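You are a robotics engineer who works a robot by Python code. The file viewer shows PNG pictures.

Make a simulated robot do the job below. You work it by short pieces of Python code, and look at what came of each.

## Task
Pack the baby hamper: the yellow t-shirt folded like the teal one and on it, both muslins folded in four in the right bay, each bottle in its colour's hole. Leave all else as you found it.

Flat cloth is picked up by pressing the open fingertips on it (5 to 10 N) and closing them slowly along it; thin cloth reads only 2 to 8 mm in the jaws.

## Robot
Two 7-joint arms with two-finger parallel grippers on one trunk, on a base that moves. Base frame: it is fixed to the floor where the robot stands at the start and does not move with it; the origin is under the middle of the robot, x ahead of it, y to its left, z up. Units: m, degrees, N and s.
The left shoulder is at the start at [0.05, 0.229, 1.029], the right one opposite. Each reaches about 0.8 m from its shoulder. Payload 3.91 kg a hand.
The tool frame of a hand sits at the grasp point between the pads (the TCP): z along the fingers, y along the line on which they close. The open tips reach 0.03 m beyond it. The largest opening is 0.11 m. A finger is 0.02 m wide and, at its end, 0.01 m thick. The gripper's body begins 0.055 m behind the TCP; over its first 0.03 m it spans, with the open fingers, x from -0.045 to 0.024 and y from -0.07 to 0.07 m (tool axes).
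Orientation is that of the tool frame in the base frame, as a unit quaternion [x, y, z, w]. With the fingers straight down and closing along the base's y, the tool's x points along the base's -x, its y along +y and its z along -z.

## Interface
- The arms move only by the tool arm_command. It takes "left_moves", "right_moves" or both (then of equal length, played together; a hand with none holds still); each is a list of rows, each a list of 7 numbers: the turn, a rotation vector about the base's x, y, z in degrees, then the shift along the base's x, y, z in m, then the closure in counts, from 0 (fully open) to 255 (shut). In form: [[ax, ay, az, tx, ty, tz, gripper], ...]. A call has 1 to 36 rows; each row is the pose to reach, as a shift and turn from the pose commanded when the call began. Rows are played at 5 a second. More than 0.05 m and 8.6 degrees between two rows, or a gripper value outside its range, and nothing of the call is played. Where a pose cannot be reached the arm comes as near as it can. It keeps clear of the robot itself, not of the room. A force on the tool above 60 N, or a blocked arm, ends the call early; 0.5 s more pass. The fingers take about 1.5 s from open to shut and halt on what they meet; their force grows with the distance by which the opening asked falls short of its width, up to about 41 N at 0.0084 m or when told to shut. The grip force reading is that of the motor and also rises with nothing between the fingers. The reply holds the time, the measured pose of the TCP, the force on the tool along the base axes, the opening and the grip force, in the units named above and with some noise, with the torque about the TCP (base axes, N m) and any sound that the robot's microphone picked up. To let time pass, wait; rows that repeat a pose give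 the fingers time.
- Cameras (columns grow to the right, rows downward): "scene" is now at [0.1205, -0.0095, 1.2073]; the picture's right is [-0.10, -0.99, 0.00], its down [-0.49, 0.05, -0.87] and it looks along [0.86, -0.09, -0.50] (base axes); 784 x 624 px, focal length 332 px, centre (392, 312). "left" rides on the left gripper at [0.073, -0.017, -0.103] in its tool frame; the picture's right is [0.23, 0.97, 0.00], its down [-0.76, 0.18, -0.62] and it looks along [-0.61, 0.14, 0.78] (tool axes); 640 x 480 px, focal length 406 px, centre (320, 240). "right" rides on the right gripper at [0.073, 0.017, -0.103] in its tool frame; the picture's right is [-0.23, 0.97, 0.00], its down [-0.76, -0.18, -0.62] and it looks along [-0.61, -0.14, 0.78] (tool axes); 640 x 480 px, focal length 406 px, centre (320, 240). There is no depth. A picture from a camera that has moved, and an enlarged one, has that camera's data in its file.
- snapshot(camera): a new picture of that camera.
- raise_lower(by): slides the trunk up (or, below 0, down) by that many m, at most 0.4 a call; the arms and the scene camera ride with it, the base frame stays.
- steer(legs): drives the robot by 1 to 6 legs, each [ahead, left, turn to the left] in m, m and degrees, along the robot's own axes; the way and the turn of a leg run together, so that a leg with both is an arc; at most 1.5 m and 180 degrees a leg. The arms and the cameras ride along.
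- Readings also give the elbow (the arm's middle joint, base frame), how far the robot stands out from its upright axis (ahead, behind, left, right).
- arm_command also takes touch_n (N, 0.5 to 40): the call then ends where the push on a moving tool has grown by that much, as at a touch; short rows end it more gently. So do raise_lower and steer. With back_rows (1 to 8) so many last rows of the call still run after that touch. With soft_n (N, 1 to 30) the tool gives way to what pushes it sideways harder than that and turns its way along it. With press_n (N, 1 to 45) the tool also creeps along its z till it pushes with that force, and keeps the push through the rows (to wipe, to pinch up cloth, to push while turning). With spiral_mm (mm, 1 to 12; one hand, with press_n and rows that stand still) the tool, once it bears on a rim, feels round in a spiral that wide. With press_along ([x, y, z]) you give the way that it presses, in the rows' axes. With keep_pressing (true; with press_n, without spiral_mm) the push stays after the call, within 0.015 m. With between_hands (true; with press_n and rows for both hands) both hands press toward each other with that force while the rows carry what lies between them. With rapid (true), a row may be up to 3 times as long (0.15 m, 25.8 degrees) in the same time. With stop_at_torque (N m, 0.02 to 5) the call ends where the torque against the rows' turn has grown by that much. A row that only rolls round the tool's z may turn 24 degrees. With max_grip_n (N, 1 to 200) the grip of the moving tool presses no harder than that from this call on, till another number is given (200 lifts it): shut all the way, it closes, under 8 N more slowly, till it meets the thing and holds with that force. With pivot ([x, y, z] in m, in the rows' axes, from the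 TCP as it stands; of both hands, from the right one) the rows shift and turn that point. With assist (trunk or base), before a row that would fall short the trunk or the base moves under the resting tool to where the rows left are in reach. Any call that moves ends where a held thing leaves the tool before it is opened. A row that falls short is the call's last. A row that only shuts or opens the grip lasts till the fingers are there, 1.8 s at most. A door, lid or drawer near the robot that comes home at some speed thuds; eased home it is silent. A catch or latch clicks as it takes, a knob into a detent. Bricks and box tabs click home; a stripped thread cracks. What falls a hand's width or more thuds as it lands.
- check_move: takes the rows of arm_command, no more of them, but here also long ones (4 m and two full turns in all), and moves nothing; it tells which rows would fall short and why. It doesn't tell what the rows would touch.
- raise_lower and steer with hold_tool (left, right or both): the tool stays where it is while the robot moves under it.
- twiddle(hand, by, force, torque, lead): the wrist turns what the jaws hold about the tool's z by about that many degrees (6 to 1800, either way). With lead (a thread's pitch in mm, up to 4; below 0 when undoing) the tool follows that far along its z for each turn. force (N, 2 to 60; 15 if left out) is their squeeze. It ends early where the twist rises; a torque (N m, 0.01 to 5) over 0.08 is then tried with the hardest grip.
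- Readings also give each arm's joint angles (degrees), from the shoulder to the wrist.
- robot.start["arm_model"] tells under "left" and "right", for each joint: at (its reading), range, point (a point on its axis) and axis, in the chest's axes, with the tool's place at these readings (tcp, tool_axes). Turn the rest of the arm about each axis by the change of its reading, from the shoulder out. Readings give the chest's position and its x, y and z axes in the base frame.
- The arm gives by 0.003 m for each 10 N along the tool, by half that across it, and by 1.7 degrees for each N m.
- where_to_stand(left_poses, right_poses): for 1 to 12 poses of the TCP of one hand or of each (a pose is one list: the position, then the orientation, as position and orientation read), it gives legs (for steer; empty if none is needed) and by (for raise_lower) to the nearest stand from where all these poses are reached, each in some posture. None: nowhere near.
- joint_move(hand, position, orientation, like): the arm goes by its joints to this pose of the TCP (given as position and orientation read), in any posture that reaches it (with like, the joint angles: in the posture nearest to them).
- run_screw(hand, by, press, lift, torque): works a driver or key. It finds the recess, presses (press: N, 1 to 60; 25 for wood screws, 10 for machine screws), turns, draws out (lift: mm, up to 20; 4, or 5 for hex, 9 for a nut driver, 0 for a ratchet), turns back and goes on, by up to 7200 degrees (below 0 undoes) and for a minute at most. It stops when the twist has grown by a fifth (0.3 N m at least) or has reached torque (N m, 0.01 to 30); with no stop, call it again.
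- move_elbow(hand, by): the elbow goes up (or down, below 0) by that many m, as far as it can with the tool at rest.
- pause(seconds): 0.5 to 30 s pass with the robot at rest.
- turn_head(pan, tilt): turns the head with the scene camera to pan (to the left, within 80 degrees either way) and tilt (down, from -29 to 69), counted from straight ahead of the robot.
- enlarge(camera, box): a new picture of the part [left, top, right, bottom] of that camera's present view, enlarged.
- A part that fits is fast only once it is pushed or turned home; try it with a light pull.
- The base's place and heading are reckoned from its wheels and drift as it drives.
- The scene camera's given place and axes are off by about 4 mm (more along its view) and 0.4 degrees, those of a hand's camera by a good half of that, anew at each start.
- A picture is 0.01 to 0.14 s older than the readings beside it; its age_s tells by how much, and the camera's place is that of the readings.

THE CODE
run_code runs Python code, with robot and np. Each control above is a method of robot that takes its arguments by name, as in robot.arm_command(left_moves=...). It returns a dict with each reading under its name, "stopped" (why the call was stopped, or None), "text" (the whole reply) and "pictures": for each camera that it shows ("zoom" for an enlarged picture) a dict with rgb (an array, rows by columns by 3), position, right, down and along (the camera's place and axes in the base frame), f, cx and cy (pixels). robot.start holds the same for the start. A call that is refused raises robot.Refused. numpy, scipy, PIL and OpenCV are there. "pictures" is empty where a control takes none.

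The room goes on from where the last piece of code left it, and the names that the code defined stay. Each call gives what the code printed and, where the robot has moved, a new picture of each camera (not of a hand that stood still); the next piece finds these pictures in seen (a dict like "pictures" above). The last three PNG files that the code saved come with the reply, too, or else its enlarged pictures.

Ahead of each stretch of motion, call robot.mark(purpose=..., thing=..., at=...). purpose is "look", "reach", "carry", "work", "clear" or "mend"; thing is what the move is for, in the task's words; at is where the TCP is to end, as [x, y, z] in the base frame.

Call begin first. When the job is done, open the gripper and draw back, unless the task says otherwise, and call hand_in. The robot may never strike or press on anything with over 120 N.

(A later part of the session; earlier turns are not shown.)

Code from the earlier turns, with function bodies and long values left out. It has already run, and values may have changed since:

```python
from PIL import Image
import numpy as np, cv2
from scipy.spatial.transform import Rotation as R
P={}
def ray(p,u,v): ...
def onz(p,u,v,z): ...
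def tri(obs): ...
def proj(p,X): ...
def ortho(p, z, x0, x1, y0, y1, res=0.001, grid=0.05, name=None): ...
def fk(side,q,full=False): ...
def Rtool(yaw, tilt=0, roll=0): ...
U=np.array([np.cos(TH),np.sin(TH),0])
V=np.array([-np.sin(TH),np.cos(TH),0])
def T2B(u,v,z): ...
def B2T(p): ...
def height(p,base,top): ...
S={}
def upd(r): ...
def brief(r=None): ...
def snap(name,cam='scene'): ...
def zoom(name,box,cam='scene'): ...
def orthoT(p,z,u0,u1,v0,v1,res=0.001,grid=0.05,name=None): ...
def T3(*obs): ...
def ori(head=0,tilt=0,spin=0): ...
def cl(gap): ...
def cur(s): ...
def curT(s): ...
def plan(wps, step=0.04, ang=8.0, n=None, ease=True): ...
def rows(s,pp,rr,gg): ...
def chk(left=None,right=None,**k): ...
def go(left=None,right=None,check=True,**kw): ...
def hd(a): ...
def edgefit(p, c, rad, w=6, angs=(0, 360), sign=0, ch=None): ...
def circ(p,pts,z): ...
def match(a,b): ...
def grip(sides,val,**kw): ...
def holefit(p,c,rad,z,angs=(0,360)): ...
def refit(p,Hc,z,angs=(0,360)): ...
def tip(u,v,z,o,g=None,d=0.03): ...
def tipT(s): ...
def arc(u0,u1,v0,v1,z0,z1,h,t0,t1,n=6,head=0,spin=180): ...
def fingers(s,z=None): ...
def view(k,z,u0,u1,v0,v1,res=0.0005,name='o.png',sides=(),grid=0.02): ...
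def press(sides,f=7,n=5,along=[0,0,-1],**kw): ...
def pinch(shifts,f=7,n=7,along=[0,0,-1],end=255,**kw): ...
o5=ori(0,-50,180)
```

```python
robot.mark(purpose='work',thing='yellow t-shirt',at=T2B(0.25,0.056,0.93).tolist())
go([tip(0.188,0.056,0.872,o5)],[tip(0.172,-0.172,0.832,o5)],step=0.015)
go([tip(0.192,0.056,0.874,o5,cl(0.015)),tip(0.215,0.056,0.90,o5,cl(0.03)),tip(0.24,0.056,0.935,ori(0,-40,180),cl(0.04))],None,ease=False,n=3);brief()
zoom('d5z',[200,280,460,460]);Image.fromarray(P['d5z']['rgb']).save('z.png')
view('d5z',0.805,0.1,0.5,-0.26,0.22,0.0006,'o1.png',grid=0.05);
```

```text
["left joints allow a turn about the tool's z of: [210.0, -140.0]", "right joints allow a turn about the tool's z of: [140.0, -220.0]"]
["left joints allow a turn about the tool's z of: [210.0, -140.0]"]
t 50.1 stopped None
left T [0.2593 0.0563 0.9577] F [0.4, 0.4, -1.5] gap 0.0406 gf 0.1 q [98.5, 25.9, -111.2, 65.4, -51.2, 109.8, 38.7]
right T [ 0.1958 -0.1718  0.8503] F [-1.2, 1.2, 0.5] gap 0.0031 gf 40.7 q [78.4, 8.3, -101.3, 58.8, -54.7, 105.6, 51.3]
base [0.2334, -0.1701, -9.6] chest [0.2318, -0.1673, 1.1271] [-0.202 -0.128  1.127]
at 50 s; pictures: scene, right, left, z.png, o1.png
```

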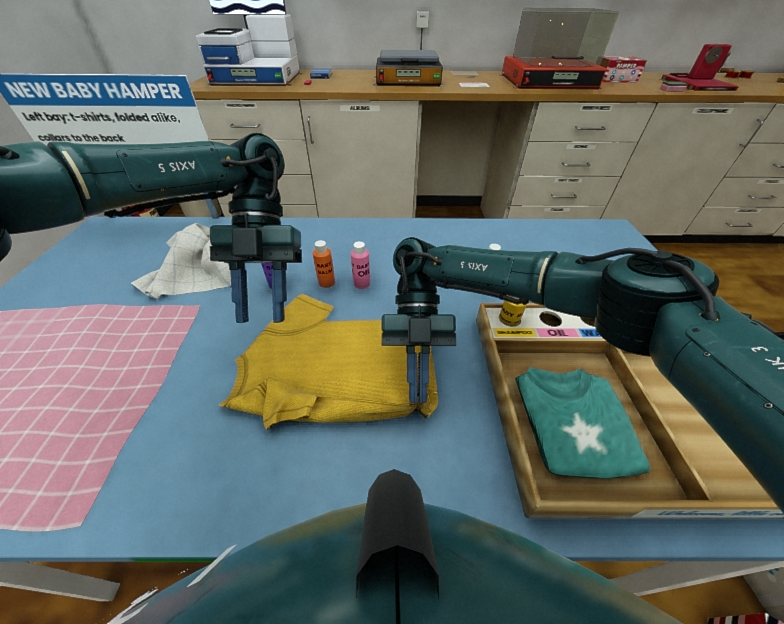

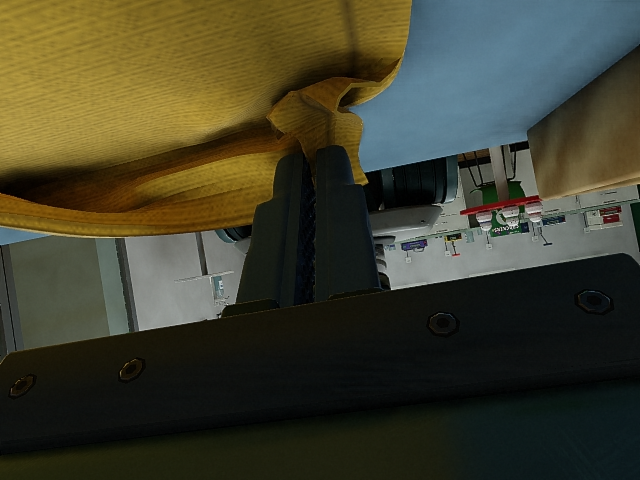

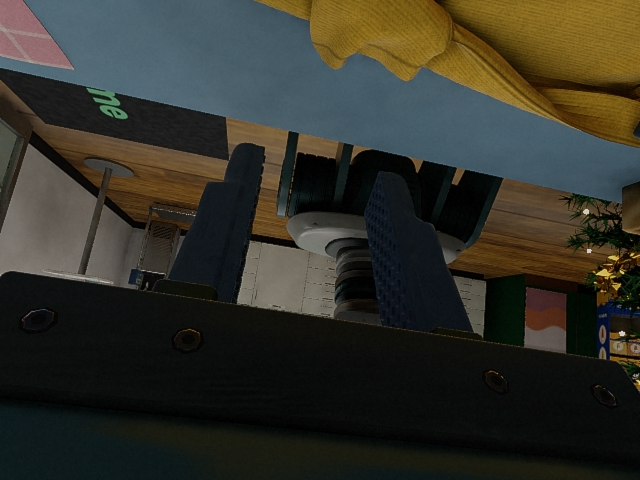

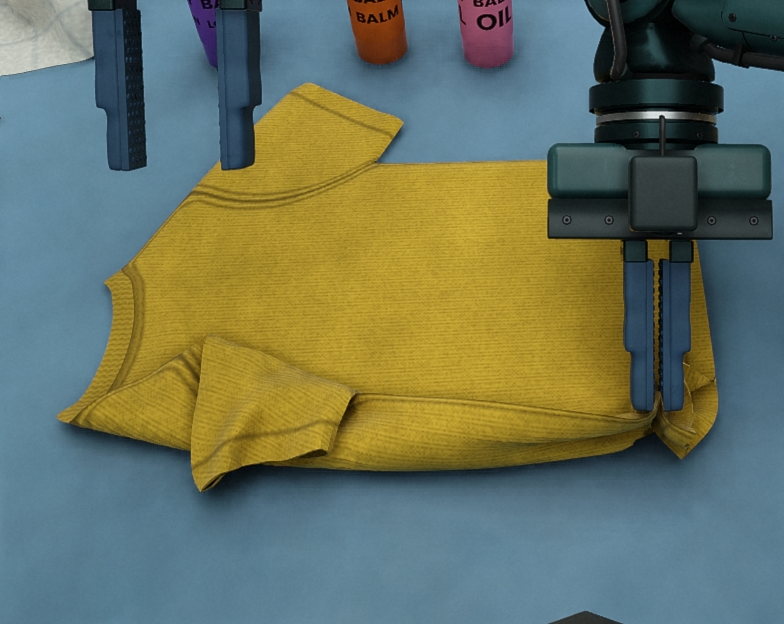

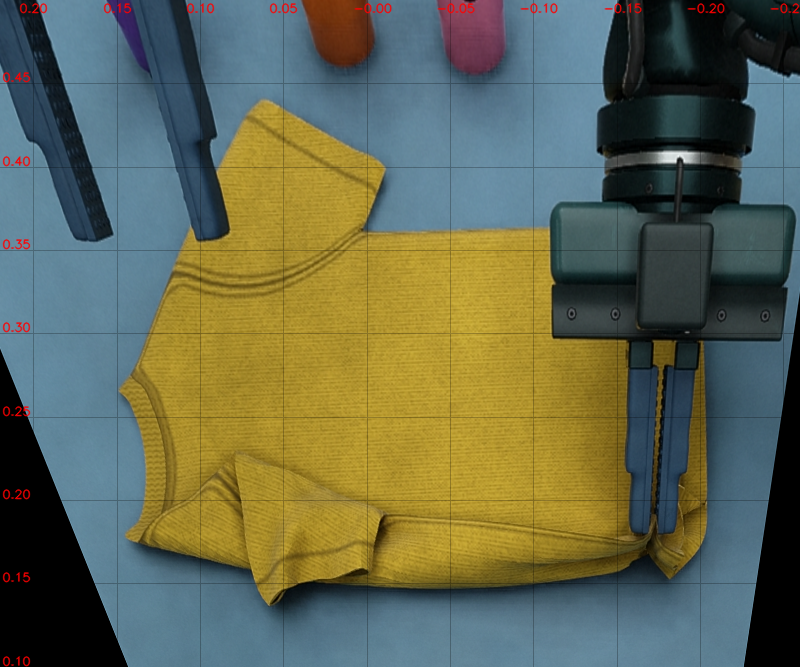

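```python
P['d5l']=seen['left'];P['d5r']=seen['right']
zoom('d5lz',[240,0,520,160],'left')
print('tip',T3(('d5z',203,490),('d5l',333,68)))
print('cuff2',T3(('d5z',328,453),('d5l',409,80)))
print('pit',T3(('d5z',356,394),('d5l',452,24)))
```

```text
tip (array([0.1331, 0.0492, 0.8155]), [0.0041, 0.0041])
cuff2 (array([ 0.149, -0.005,  0.82 ]), [0.0003, 0.0003])
pit (array([ 0.1898, -0.012 ,  0.8073]), [0.001, 0.001])
at 50 s; pictures: 118_zoom.png
```

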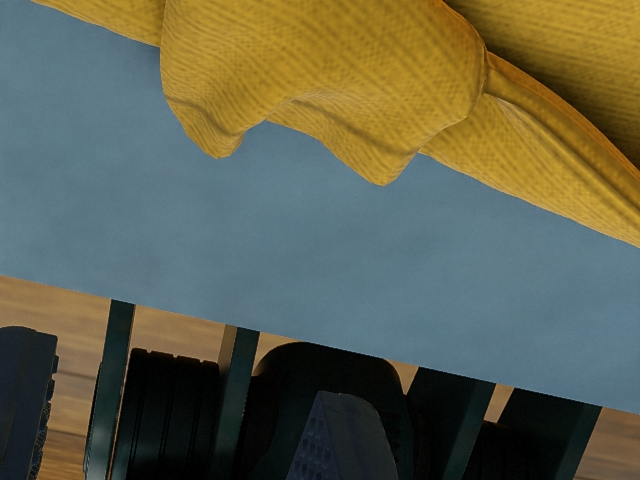

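```python
for h,t in [(-20,50),(-30,50),(-40,50),(-30,42)]:
    o=ori(h,t,90)
    d=hd(h)
    c=np.array([0.152,0.048,0.818]);pre=c-0.03*d
    print(h,t);chk([tip(0.16,0.08,0.92,ori(h,10,135),cl(0.036)),tip(pre[0]-0.01,pre[1],0.86,o),tip(*pre,o),tip(*c,o),tip(0.17,0.048,0.87,ori(h/2,30,90)),tip(0.24,0.05,0.87,ori(0,0,90)),tip(0.285,0.05,0.82,ori(0,-30,90))])
```

```text
-20 50
rows 32 left hand would fall short: row 13, 14, 15, 16, 17, 18, 19, 20, 21, 22, 23 (row 13: joint 4 at its end (1 is at the shoulder); short by 0.005 m and 3.0 degrees; another posture of the arm reaches the last pose; with assist the robot looks for a place from which the rows are in reach)
-30 50
rows 33 left hand would fall short: row 14, 15, 16, 17, 18, 19, 20, 21, 22, 23, 24 (row 14: joint 4 at its end (1 is at the shoulder); short by 0.005 m and 4.0 degrees; another posture of the arm reaches the last pose; with assist the robot looks for a place from which the rows are in reach)
-40 50
rows 35 left hand would fall short: row 16, 17, 18, 19, 20, 21, 22, 23, 24, 25 (row 16: joint 4 at its end (1 is at the shoulder); short by 0.012 m and 7.0 degrees; another posture of the arm reaches the last pose; with assist the robot looks for a place from which the rows are in reach)
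-30 42
rows 32 left hand would fall short: row 15, 16, 17, 18, 19, 20, 21, 22 (row 15: joint 4 at its end (1 is at the shoulder); short by 0.016 m and 9.0 degrees; another posture of the arm reaches the last pose; with assist the robot looks for a place from which the rows are in reach)
at 50 s; pictures: scene
```

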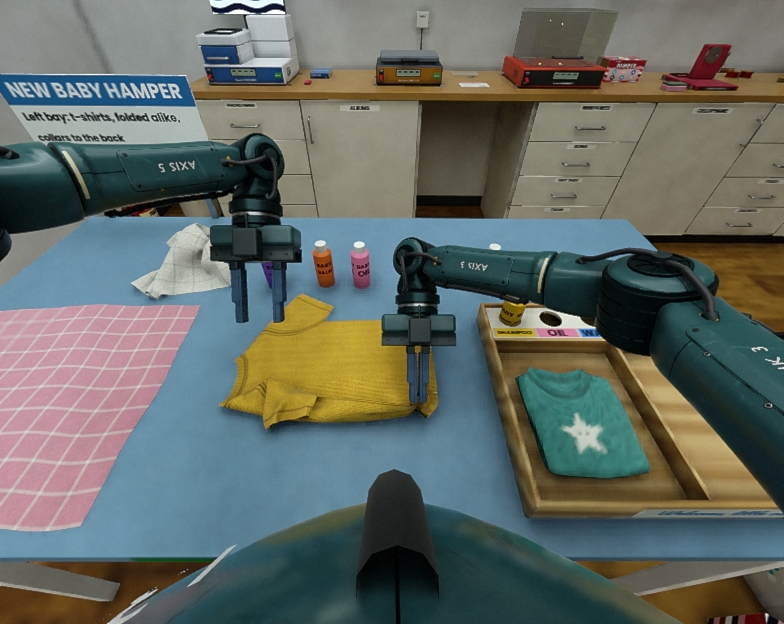

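```python
robot.mark(purpose='mend',thing='yellow t-shirt sleeve',at=T2B(0.13,0.05,0.838).tolist())
upd(robot.raise_lower(by=0.06,hold_tool='right'));brief()
h,t=-20,50;o=ori(h,t,90);d=hd(h)
c=np.array([0.152,0.049,0.818]);pre=c-0.03*d
W=[tip(0.16,0.08,0.93,ori(h,10,135),cl(0.036)),tip(pre[0]-0.004,pre[1],0.86,o),tip(pre[0],pre[1],0.826,o)]
chk(W+[tip(*pre,o),tip(*c,o),tip(0.17,0.048,0.87,ori(h/2,30,90)),tip(0.24,0.05,0.87,ori(0,0,90)),tip(0.285,0.05,0.82,ori(0,-30,90))])
go(W);brief();print(tipT('left'))
zoom('d6z',[170,300,430,500])
```

```text
t 51.7 stopped None
left T [0.2593 0.0567 1.0169] F [0.5, 0.4, -1.5] gap 0.0406 gf 0.1 q [98.6, 25.6, -112.3, 65.2, -50.7, 109.2, 38.1]
right T [ 0.1956 -0.1719  0.8499] F [-1.2, 1.4, 0.4] gap 0.0031 gf 41.0 q [72.5, 3.9, -105.0, 48.8, -57.7, 102.8, 43.9]
base [0.2334, -0.1701, -9.6] chest [0.2316, -0.1671, 1.1903] [-0.202 -0.127  1.19 ]
rows 32 left hand would fall short: row 14, 15, 16, 17, 18, 19, 20, 21, 22 (row 14: joint 4 at its end (1 is at the shoulder); short by 0.013 m and 7.0 degrees; another posture of the arm reaches the last pose; with assist the robot looks for a place from which the rows are in reach)
Traceback (most recent call last):
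  File "code36", line 8, in <module>
    go(W);brief();print(tipT('left'))
    ~~^^^
  File "code16", line 8, in go
    if not t.startswith('every'): raise RuntimeError(f'N={N} '+t)
                                  ^^^^^^^^^^^^^^^^^^^^^^^^^^^^^^^
RuntimeError: N=20 left hand would fall short: row 14, 15, 16, 17, 18, 19, 20 (row 14: joint 4 at its end (1 is at the shoulder); short by 0.014 m and 8.0 degrees; another posture of the arm reaches the last pose; with assist the robot looks for a place from which the rows are in reach)
at 52 s; pictures: scene, left
```

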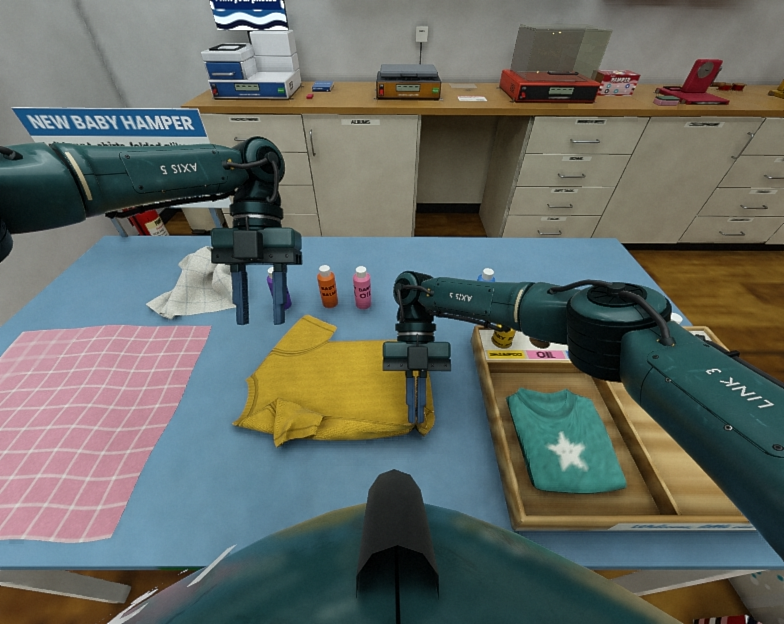

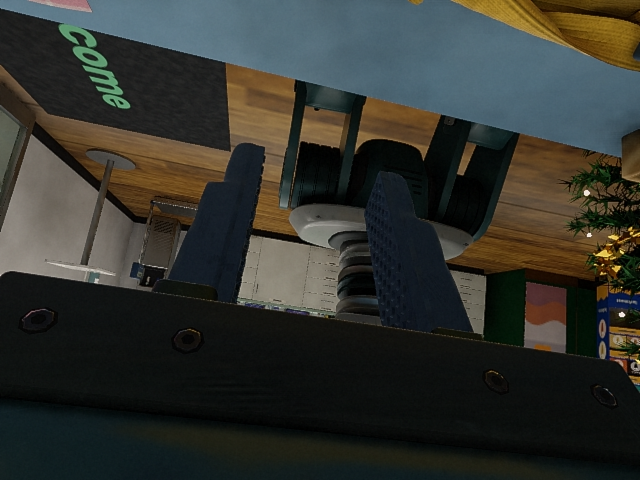

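```python
for h,t in [(-20,50),(-30,48),(-10,50)]:
    o=ori(h,t,90);d=hd(h)
    c=np.array([0.152,0.049,0.818]);pre=c-0.027*d
    W=[tip(0.15,0.07,0.90,ori(h,0,125),cl(0.036)),tip(pre[0],pre[1],0.842,ori(h,25,95)),tip(pre[0],pre[1],0.822,o)]
    chk(W+[tip(*pre,o),tip(*c,o),tip(0.175,0.048,0.86,ori(h/2,25,90)),tip(0.24,0.05,0.87,ori(0,0,90)),tip(0.285,0.05,0.82,ori(0,-30,90))])
```

```text
rows 32 left hand would fall short: row 18, 19, 20, 21, 22 (row 18: joint 4, 5 at its end (1 is at the shoulder); short by 0.008 m and 8.0 degrees; another posture of the arm reaches the last pose; with assist the robot looks for a place from which the rows are in reach)
rows 33 every row is in reach
rows 31 left hand would fall short: row 17, 18, 19, 20, 21 (row 17: joint 4, 5 at its end (1 is at the shoulder); short by 0.009 m and 8.0 degrees; another posture of the arm reaches the last pose; with assist the robot looks for a place from which the rows are in reach)
at 52 s; pictures: scene
```

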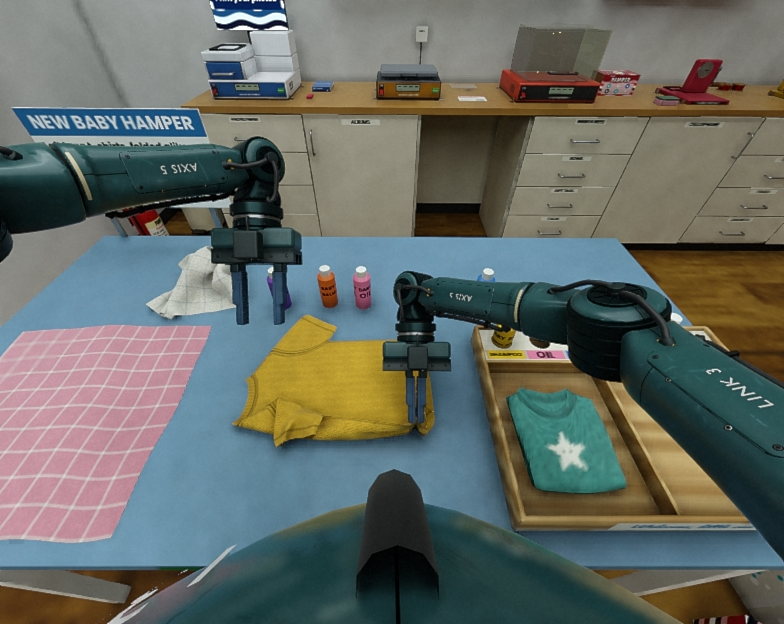

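```python
h,t=-30,48;o=ori(h,t,90);d=hd(h)
c=np.array([0.152,0.046,0.818]);pre=c-0.027*d
W=[tip(0.15,0.07,0.90,ori(h,0,125),cl(0.036)),tip(pre[0],pre[1],0.842,ori(h,25,95)),tip(pre[0],pre[1],0.822,o)]
go(W);brief();print(tipT('left'))
zoom('d6z',[190,330,400,500]);snap('d6l','left');
```

```text
['left hand out of reach, approached as far as the arm can: row 19 (row 19: joint 5 at its end (1 is at the shoulder); short by 0.007 m and 6.0 degrees)', "left joints allow a turn about the tool's z of: [150.0, -210.0]"]
t 56.1 stopped None
left T [0.114  0.066  0.8591] F [0.0, -0.4, 1.3] gap 0.0374 gf 0.0 q [60.9, 71.6, -107.0, 140.4, -164.1, 51.6, -23.0]
right T [ 0.1958 -0.1719  0.8507] F [-1.2, 1.5, 0.6] gap 0.0031 gf 41.3 q [72.7, 4.1, -104.9, 49.1, -57.6, 102.9, 44.1]
base [0.2334, -0.1701, -9.6] chest [0.2315, -0.1672, 1.1889] [-0.203 -0.128  1.189]
[0.1284 0.0577 0.8341]
at 56 s; pictures: scene, left, 134_zoom.png
```

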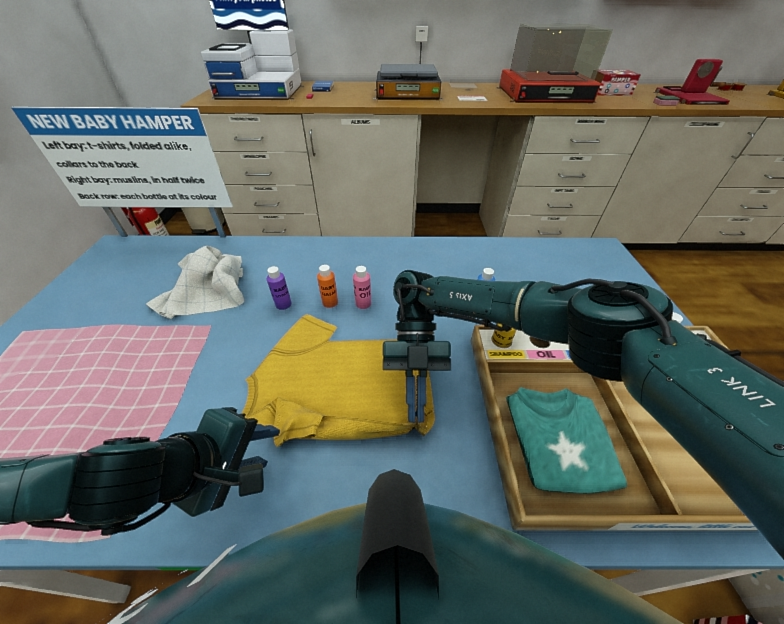

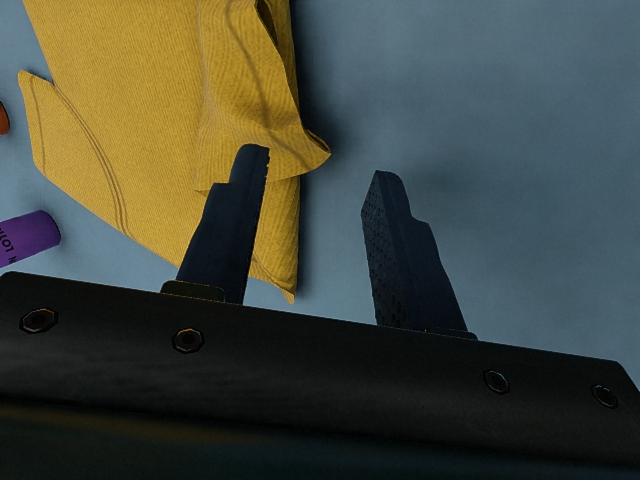

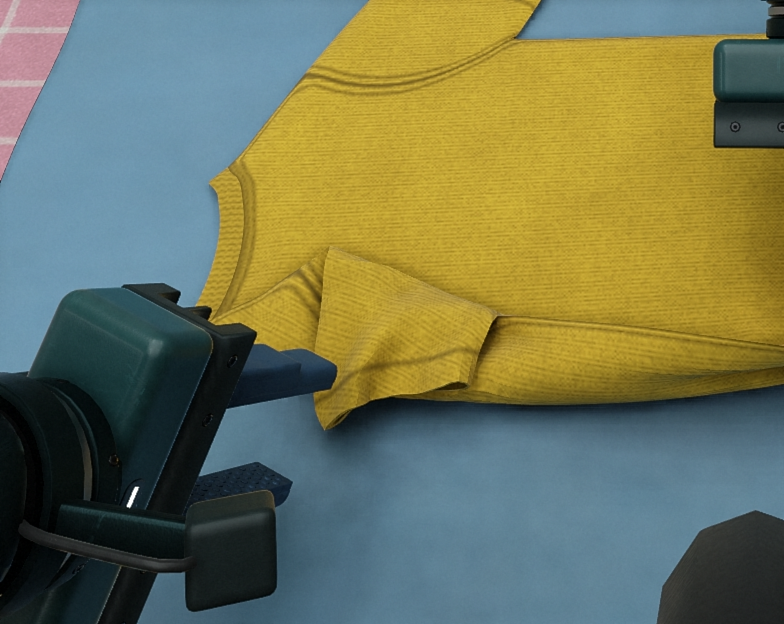

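```python
print(T3(('d6l',330,153),('d6z',326,430)),T3(('d6l',330,153),('d5l',333,68)))
p_,r_=cur('left');zz=r_.apply([0,0,1]);print(np.degrees(np.arccos(-zz[2])),np.degrees(np.arctan2(zz@V,zz@U)))
for h,t in [(-30,48),(-40,48),(-50,48),(-30,40),(-40,42),(-25,35)]:
    o=ori(h,t,90);d=hd(h)
    c=np.array([0.150,0.046,0.816]);pre=c-0.022*d
    print(h,t,end=' ');chk([tip(*pre,o),tip(*c,o),tip(0.175,0.048,0.86,ori(h/2,25,90)),tip(0.24,0.05,0.87,ori(0,0,90)),tip(0.285,0.05,0.82,ori(0,-30,90))],step=0.015,ang=4)
```

```text
(array([0.1263, 0.05  , 0.8288]), [0.0005, 0.0005]) (array([0.1352, 0.0493, 0.8162]), [0.0038, 0.0038])
33.72404671590544 -29.730751449514333
-30 48 rows 29 every row is in reach
-40 48 rows 31 every row is in reach
-50 48 rows 35 every row is in reach
-30 40 rows 25 every row is in reach
-40 42 rows 29 every row is in reach
-25 35 rows 23 every row is in reach
at 56 s; pictures: scene
```

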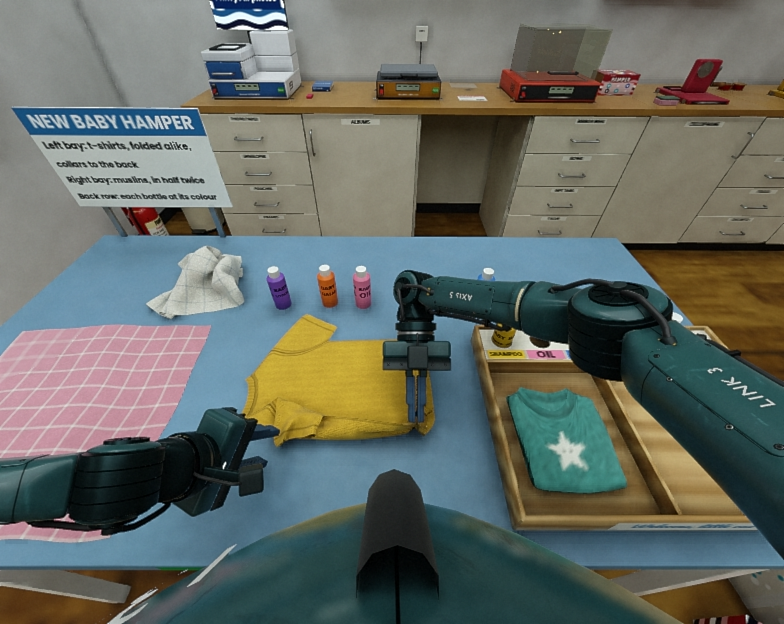

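```python
o=ori(-30,45,90);d=hd(-30)
c=np.array([0.147,0.043,0.817]);pre=c-0.014*d
go([tip(pre[0],pre[1],0.820,o),tip(*c,o)],step=0.012,ang=4)
snap('d7l','left');Image.fromarray(P['d7l']['rgb']).save('z.png')
grip(['left'],255);brief();print(tipT('left'))
```

```text
["left joints allow a turn about the tool's z of: [100.0, -50.0]"]
t 61.5 stopped None
left T [0.1289 0.0542 0.8384] F [0.0, -0.2, 1.6] gap 0.0021 gf 42.1 q [-28.3, 20.7, -4.6, 134.6, -154.3, 58.9, -103.2]
right T [ 0.1958 -0.1719  0.8507] F [-1.4, 1.4, 0.4] gap 0.0031 gf 40.4 q [72.6, 4.0, -104.9, 48.9, -57.6, 102.9, 44.0]
base [0.2334, -0.1701, -9.6] chest [0.2315, -0.1672, 1.19] [-0.203 -0.128  1.19 ]
[0.1472 0.0435 0.8171]
at 62 s; pictures: scene, left, z.png
```

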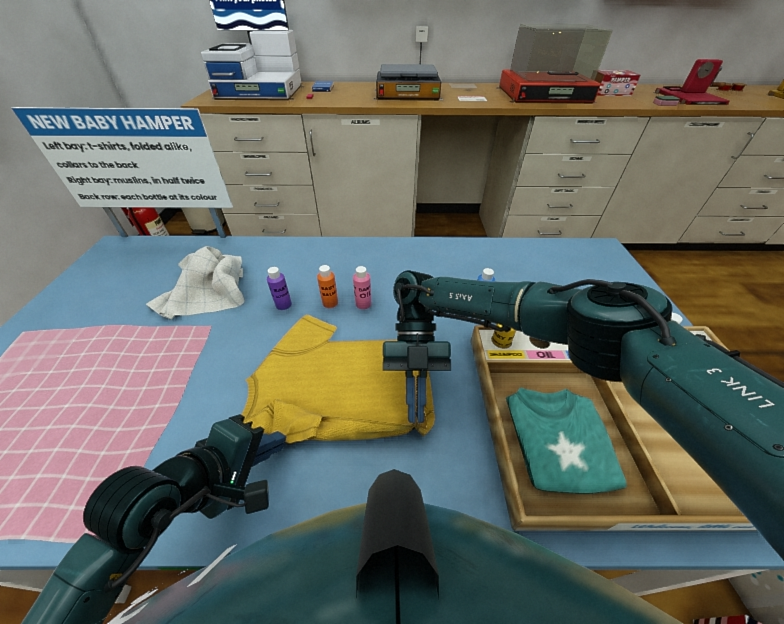

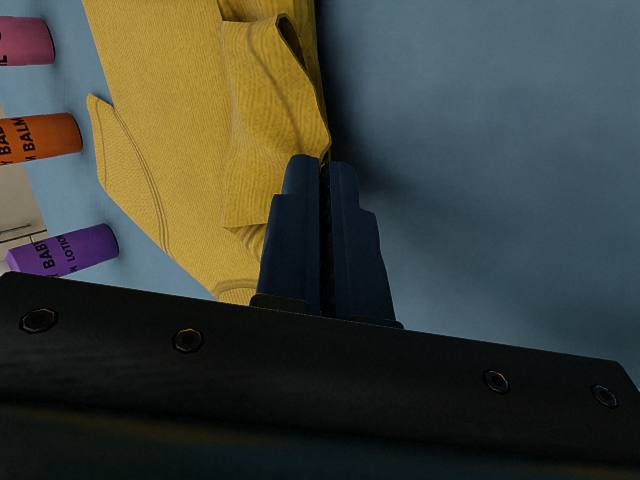

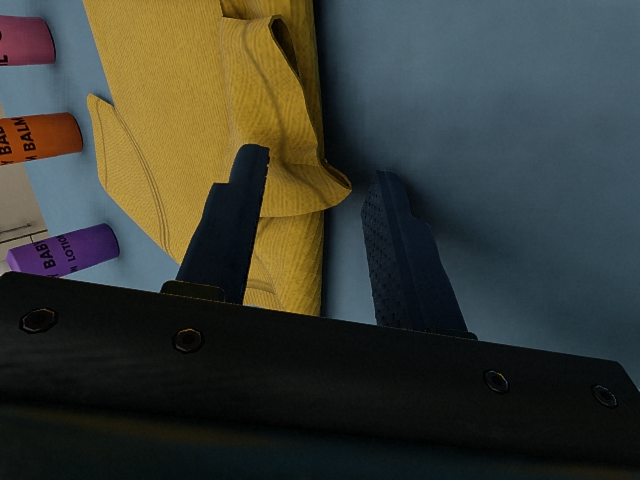

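```python
def rv(a,o): return R.from_rotvec(np.radians(a)*V)*o
def ru(a,o): return R.from_rotvec(np.radians(a)*U)*o
print(B2T(S['left_elbow']))
o=cur('left')[1]
robot.mark(purpose='work',thing='yellow t-shirt sleeve',at=T2B(0.28,0.06,0.845).tolist())
go([tip(0.155,0.047,0.85,rv(15,o)),tip(0.195,0.052,0.872,rv(38,o)),tip(0.24,0.055,0.858,rv(60,o)),tip(0.262,0.055,0.826,rv(75,o))],step=0.025,ang=7);brief();print(tipT('left'),B2T(S['left_elbow']))
def look(name,box,z=0.805,u=(0.1,0.5),v=(-0.26,0.22),res=0.0006):
    zoom(name,box);Image.fromarray(P[name]['rgb']).save('z.png')
    view(name,z,u[0],u[1],v[0],v[1],res,'o1.png',grid=0.05)
look('d8z',[210,300,450,470])
```

```text
[-0.2705  0.21    0.925 ]
["left joints allow a turn about the tool's z of: [90.0, -250.0]"]
t 64.5 stopped None
left T [0.2784 0.0653 0.8489] F [0.5, 0.2, -1.1] gap 0.0021 gf 41.0 q [52.0, 23.2, -45.8, 53.2, -100.6, 111.2, -83.3]
right T [ 0.1959 -0.1719  0.8507] F [-1.0, 1.4, 0.5] gap 0.0031 gf 41.0 q [72.7, 4.1, -104.9, 49.1, -57.6, 102.9, 44.1]
base [0.2334, -0.1701, -9.6] chest [0.2318, -0.1673, 1.1889] [-0.202 -0.128  1.189]
[0.2628 0.0546 0.8257] [0.0874 0.2088 1.0212]
at 65 s; pictures: scene, left, z.png, o1.png
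```

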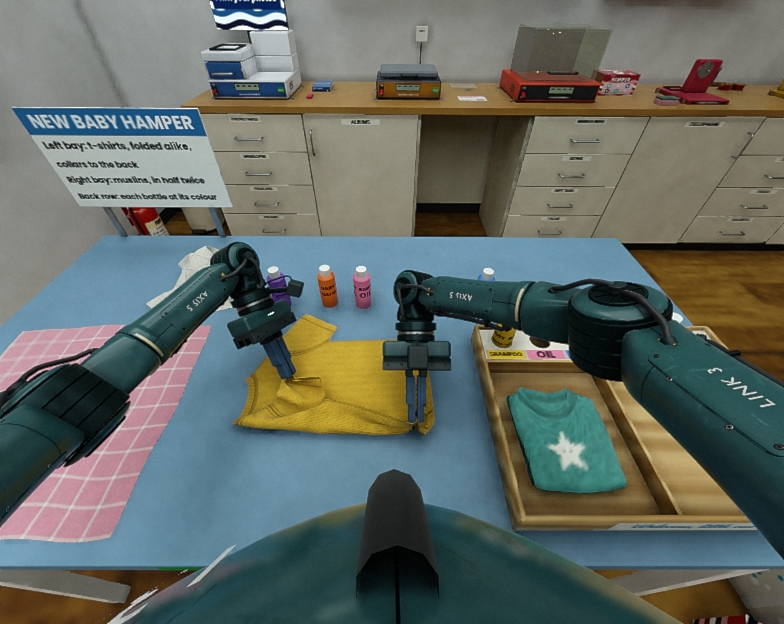

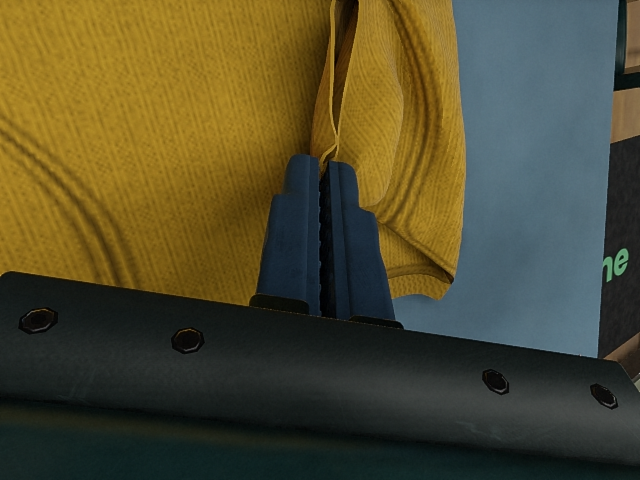

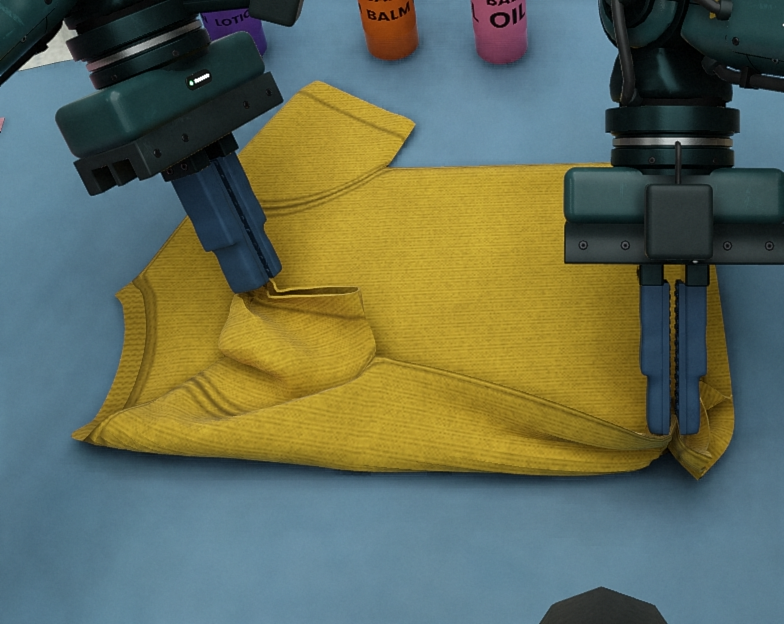

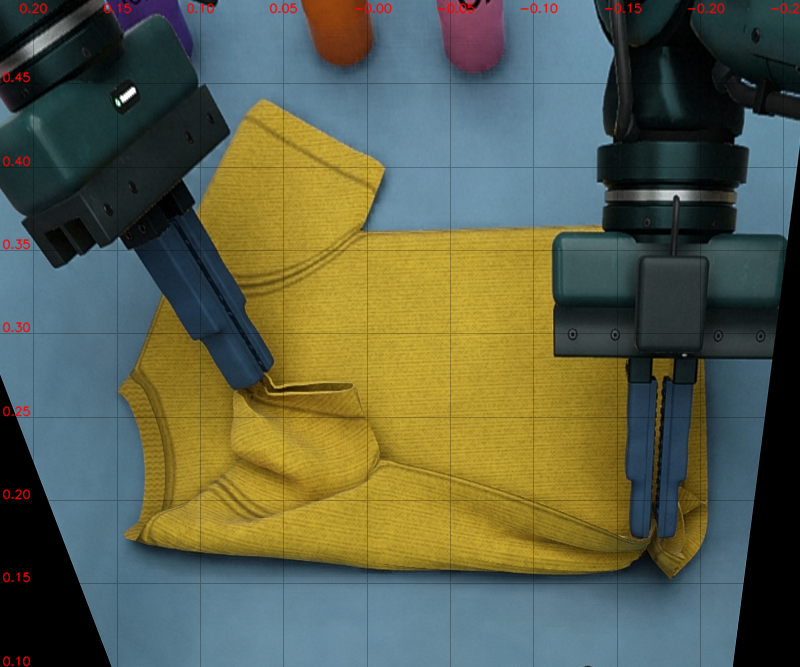

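```python
oL=cur('left')[1]
go([tip(0.275,0.053,0.818,oL)],[tip(0.181,-0.174,0.828,o5)],step=0.012)
robot.mark(purpose='clear',thing='yellow t-shirt',at=T2B(0.26,-0.17,0.92).tolist())
go([tip(0.277,0.053,0.820,oL,cl(0.012)),tip(0.29,0.062,0.842,oL,cl(0.022)),tip(0.31,0.07,0.89,oL,cl(0.03))],
   [tip(0.183,-0.174,0.829,o5,cl(0.016)),tip(0.21,-0.174,0.848,o5,cl(0.03)),tip(0.25,-0.174,0.885,ori(0,-42,180),cl(0.03))],step=0.03);brief()
look('d9z',[210,300,450,470])
```

```text
["left joints allow a turn about the tool's z of: [80.0, -260.0]", "right joints allow a turn about the tool's z of: [140.0, -210.0]"]
["left joints allow a turn about the tool's z of: [80.0, -260.0]", "right joints allow a turn about the tool's z of: [140.0, -210.0]"]
t 67.3 stopped None
left T [0.3259 0.0802 0.9132] F [0.5, 0.4, -0.9] gap 0.0291 gf 0.0 q [67.9, 20.4, -58.1, 36.3, -91.3, 113.1, -89.2]
right T [ 0.2704 -0.1747  0.9082] F [-1.2, 0.9, 0.3] gap 0.0299 gf 0.1 q [79.7, -2.9, -104.3, 31.9, -59.9, 108.8, 35.6]
base [0.2334, -0.1701, -9.6] chest [0.2316, -0.1673, 1.19] [-0.202 -0.128  1.19 ]
at 67 s; pictures: scene, right, left, z.png, o1.png
```

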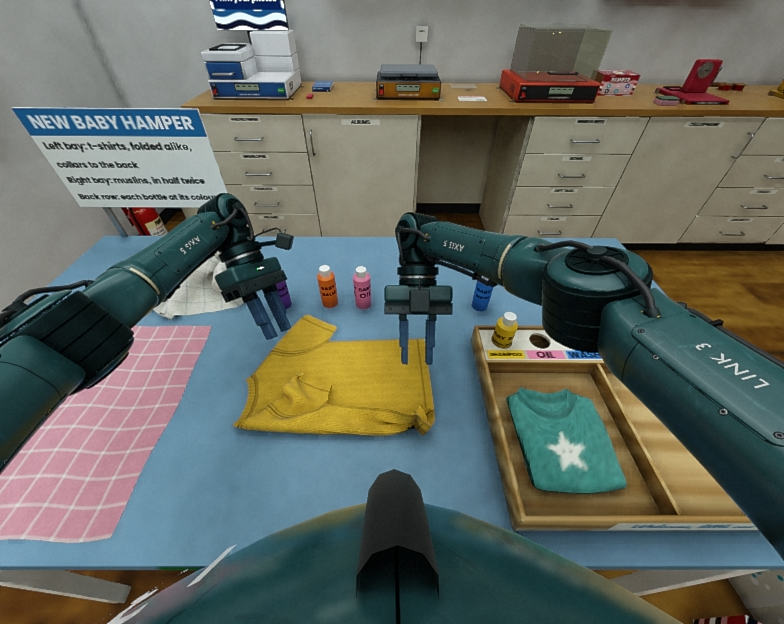

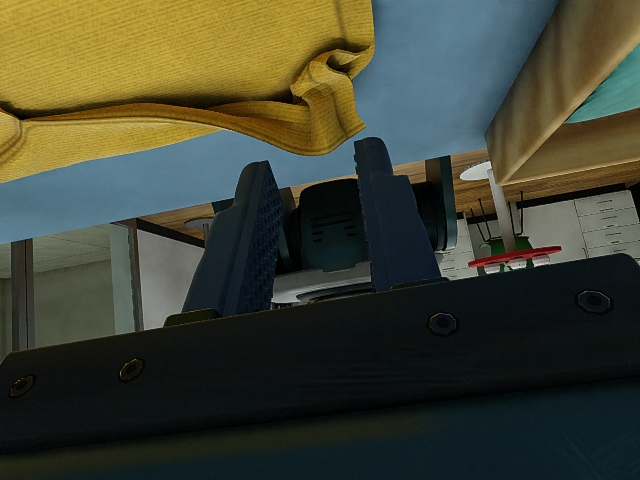

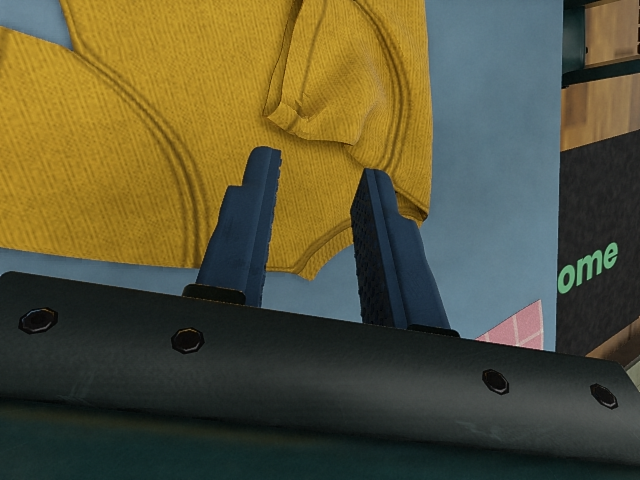

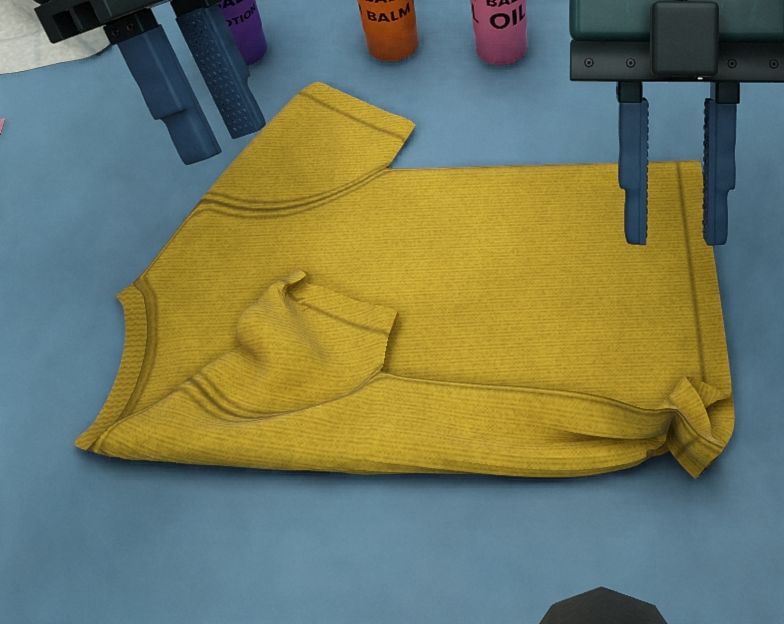

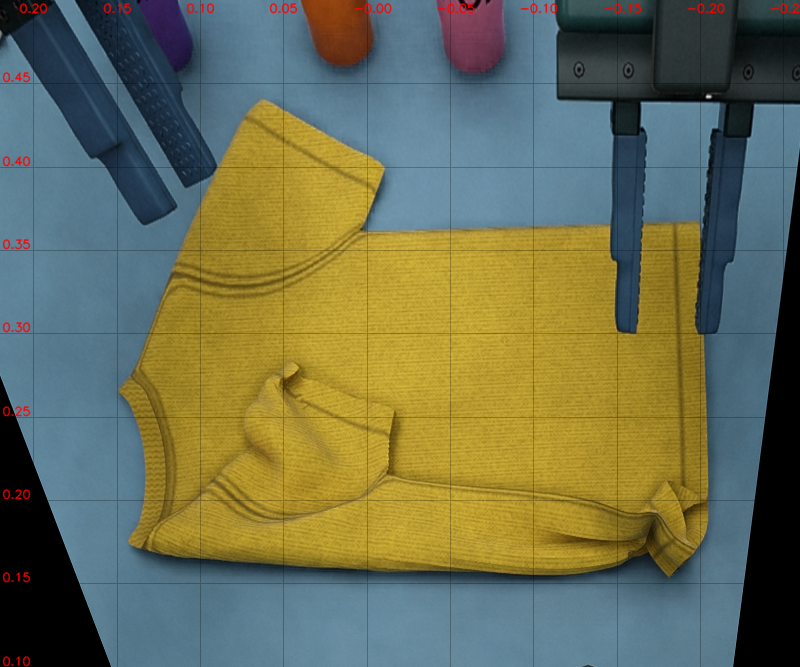

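```python
P['d9l']=seen['left'];P['d9r']=seen['right'];P['d9']=seen['scene']
print('corner',T3(('d9z',697,478),('d9r',365,128)))
print('ridge',T3(('d9z',690,377),('d9r',327,50)),T3(('d9z',668,410),('d9r',308,105)))
print('hemF',B2T(onz(P['d9z'],700,160,0.80)),'cuffF',B2T(onz(P['d9z'],316,81,0.80)),B2T(onz(P['d9z'],415,124,0.80)),'pitF',B2T(onz(P['d9z'],388,168,0.80)))
print('col',B2T(onz(P['d9z'],116,296,0.80)),B2T(onz(P['d9z'],75,445,0.803)))
for n,uv in dict(purple=(265.5,245.5),orange=(320,243.5),pink=(359,245),blue=(495,247.5)).items(): print(n,B2T(onz(P['a0'],*uv,0.90)))
zoom('t1',[250,20,410,170],'right');zoom('t2',[385,390,455,445]);
```

```text
corner (array([ 0.1459, -0.1881,  0.8233]), [0.0077, 0.0077])
ridge (array([ 0.2097, -0.1828,  0.8077]), [0.0006, 0.0006]) (array([ 0.1838, -0.1673,  0.8204]), [0.0009, 0.0009])
hemF [ 0.3713 -0.2002  0.8   ] cuffF [0.4456 0.0648 0.8   ] [ 0.4043 -0.0095  0.8   ] pitF [0.3656 0.0038 0.8   ]
col [0.2686 0.1513 0.8   ] [0.1747 0.1432 0.803 ]
purple [0.4847 0.1265 0.9   ]
orange [0.4914 0.0164 0.9   ]
pink [ 0.4855 -0.0641  0.9   ]
blue [ 0.475  -0.3401  0.9   ]
at 67 s; pictures: 159_zoom.png, 160_zoom.png
```

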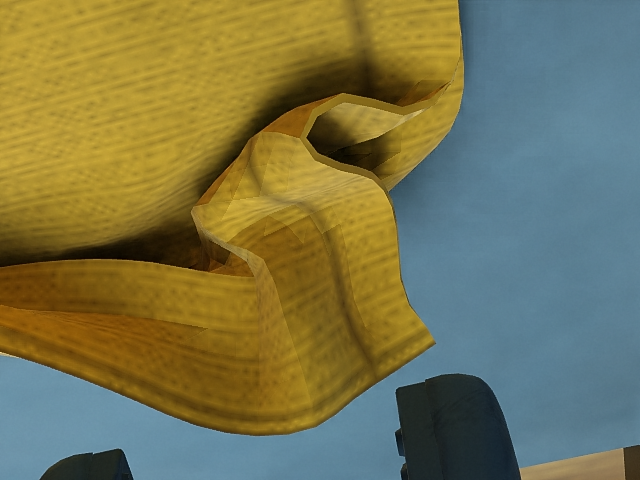

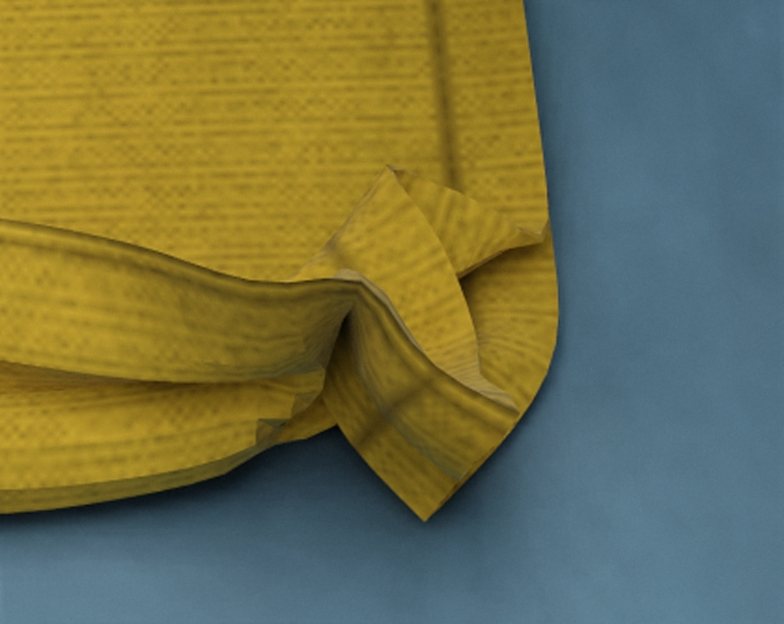

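```python
print(T3(('t2',516,410),('t1',436,343)),T3(('t2',350,275),('t1',262,430)),T3(('t2',390,166),('t1',305,137)))
oR=ori(-20,0,-90);oL=ori(10,0,90)
robot.mark(purpose='mend',thing='yellow t-shirt hem corner',at=T2B(0.165,-0.185,0.85).tolist())
Lw=[tip(0.37,0.06,0.89,ori(8,-10,90),cl(0.028)),tip(0.422,0.058,0.85,oL)]
Rw=[tip(0.19,-0.18,0.885,ori(-10,-15,-135),cl(0.04)),tip(0.163,-0.185,0.852,oR)]
go(Lw,Rw);brief()
snap('e0l','left');snap('e0r','right');snap('e0')
a=view('e0l',0.80,0.33,0.53,-0.06,0.17,0.0004,None,['left']);b=view('e0r',0.825,0.07,0.27,-0.28,-0.08,0.0004,None,['right'])
h=min(len(a),len(b));Image.fromarray(np.hstack([a[:h],b[:h]])).save('o.png')
```

```text
(array([ 0.1591, -0.195 ,  0.8294]), [0.0015, 0.0015]) (array([ 0.1726, -0.166 ,  0.8451]), [0.0033, 0.0033]) (array([ 0.2076, -0.1803,  0.813 ]), [0.0011, 0.0011])
["left joints allow a turn about the tool's z of: [110.0, -230.0]", "right joints allow a turn about the tool's z of: [160.0, -190.0]"]
t 70.2 stopped None
left T [0.4212 0.0578 0.8798] F [0.2, -0.3, 0.4] gap 0.0291 gf 0.1 q [71.6, 14.8, -70.6, 40.3, -112.7, 85.7, -56.6]
right T [ 0.1622 -0.1845  0.8817] F [0.0, -0.2, 0.2] gap 0.0382 gf 0.1 q [87.1, 24.1, -109.5, 110.9, -100.3, 71.6, 18.4]
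base [0.2334, -0.1701, -9.6] chest [0.2316, -0.1671, 1.1903] [-0.202 -0.127  1.19 ]
at 70 s; pictures: scene, right, left, o.png
```

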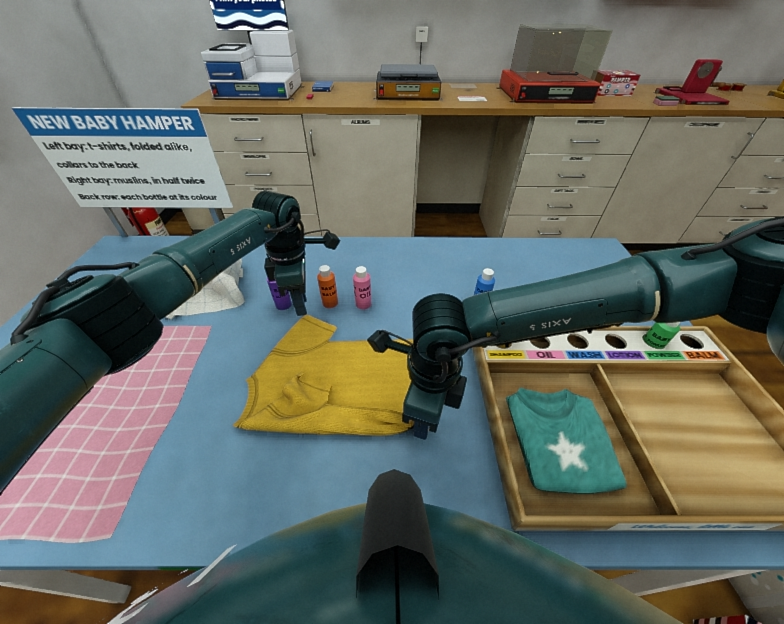

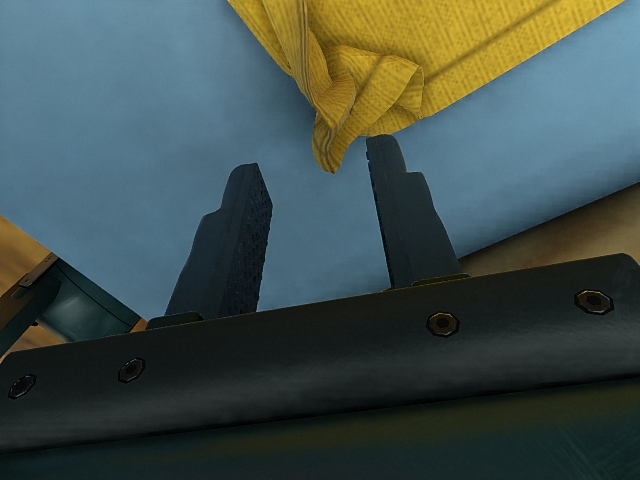

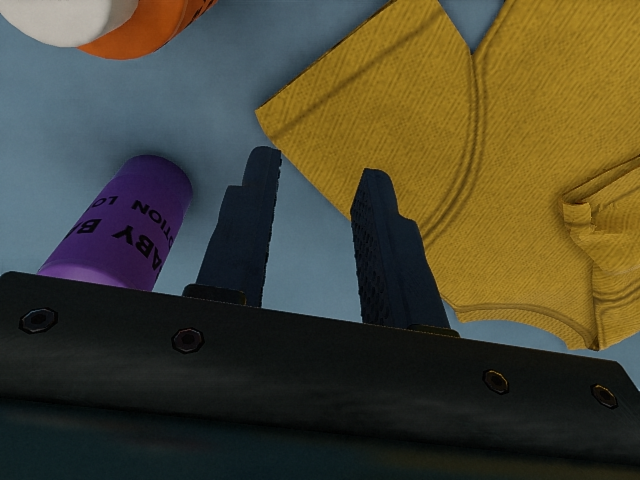

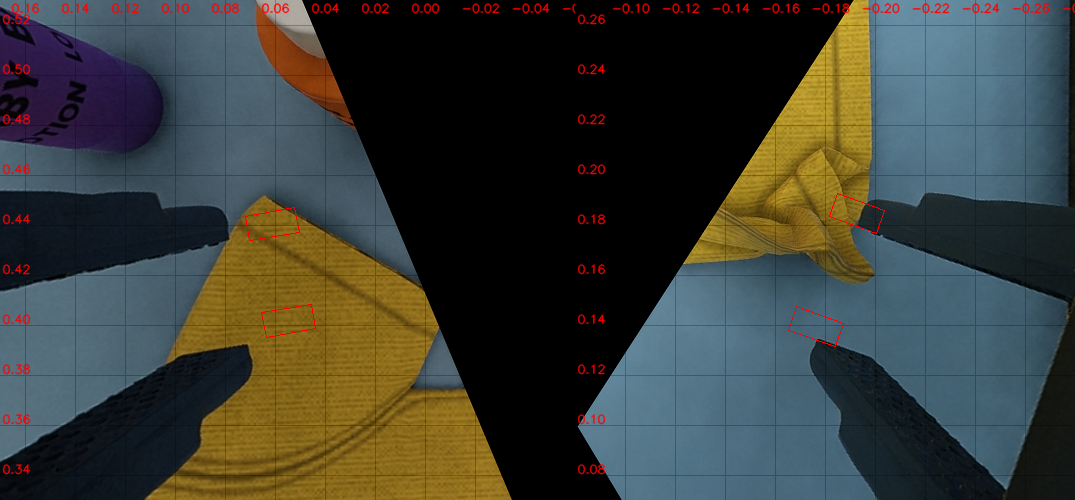

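```python
go(None,[tip(0.166,-0.189,0.818,oR)],step=0.015)
grip(['right'],255);print(S['right_finger_gap'],S['right_contact_force'])
if S['right_finger_gap']>0.0008:
    go(None,[tip(0.178,-0.191,0.842,ori(-10,-10,-90)),tip(0.198,-0.192,0.836,ori(-3,-25,-90)),tip(0.208,-0.192,0.82,ori(0,-38,-90))],step=0.015,ang=6)
brief();look('e1z',[210,300,450,470])
```

```text
["right joints allow a turn about the tool's z of: [160.0, -190.0]"]
0.0023 [-0.2, 0.0, 0.2]
["right joints allow a turn about the tool's z of: [230.0, -130.0]"]
t 74.5 stopped None
left T [0.4212 0.0578 0.8799] F [0.1, -0.2, 0.5] gap 0.0291 gf 0.0 q [71.6, 14.9, -70.6, 40.4, -112.7, 85.7, -56.6]
right T [ 0.2258 -0.1913  0.8441] F [-1.0, 0.9, 0.2] gap 0.0023 gf 40.8 q [74.6, 9.1, -102.9, 55.7, -66.9, 95.2, -45.2]
base [0.2334, -0.1701, -9.6] chest [0.2317, -0.1672, 1.1903] [-0.202 -0.128  1.19 ]
at 75 s; pictures: scene, right, z.png, o1.png
```

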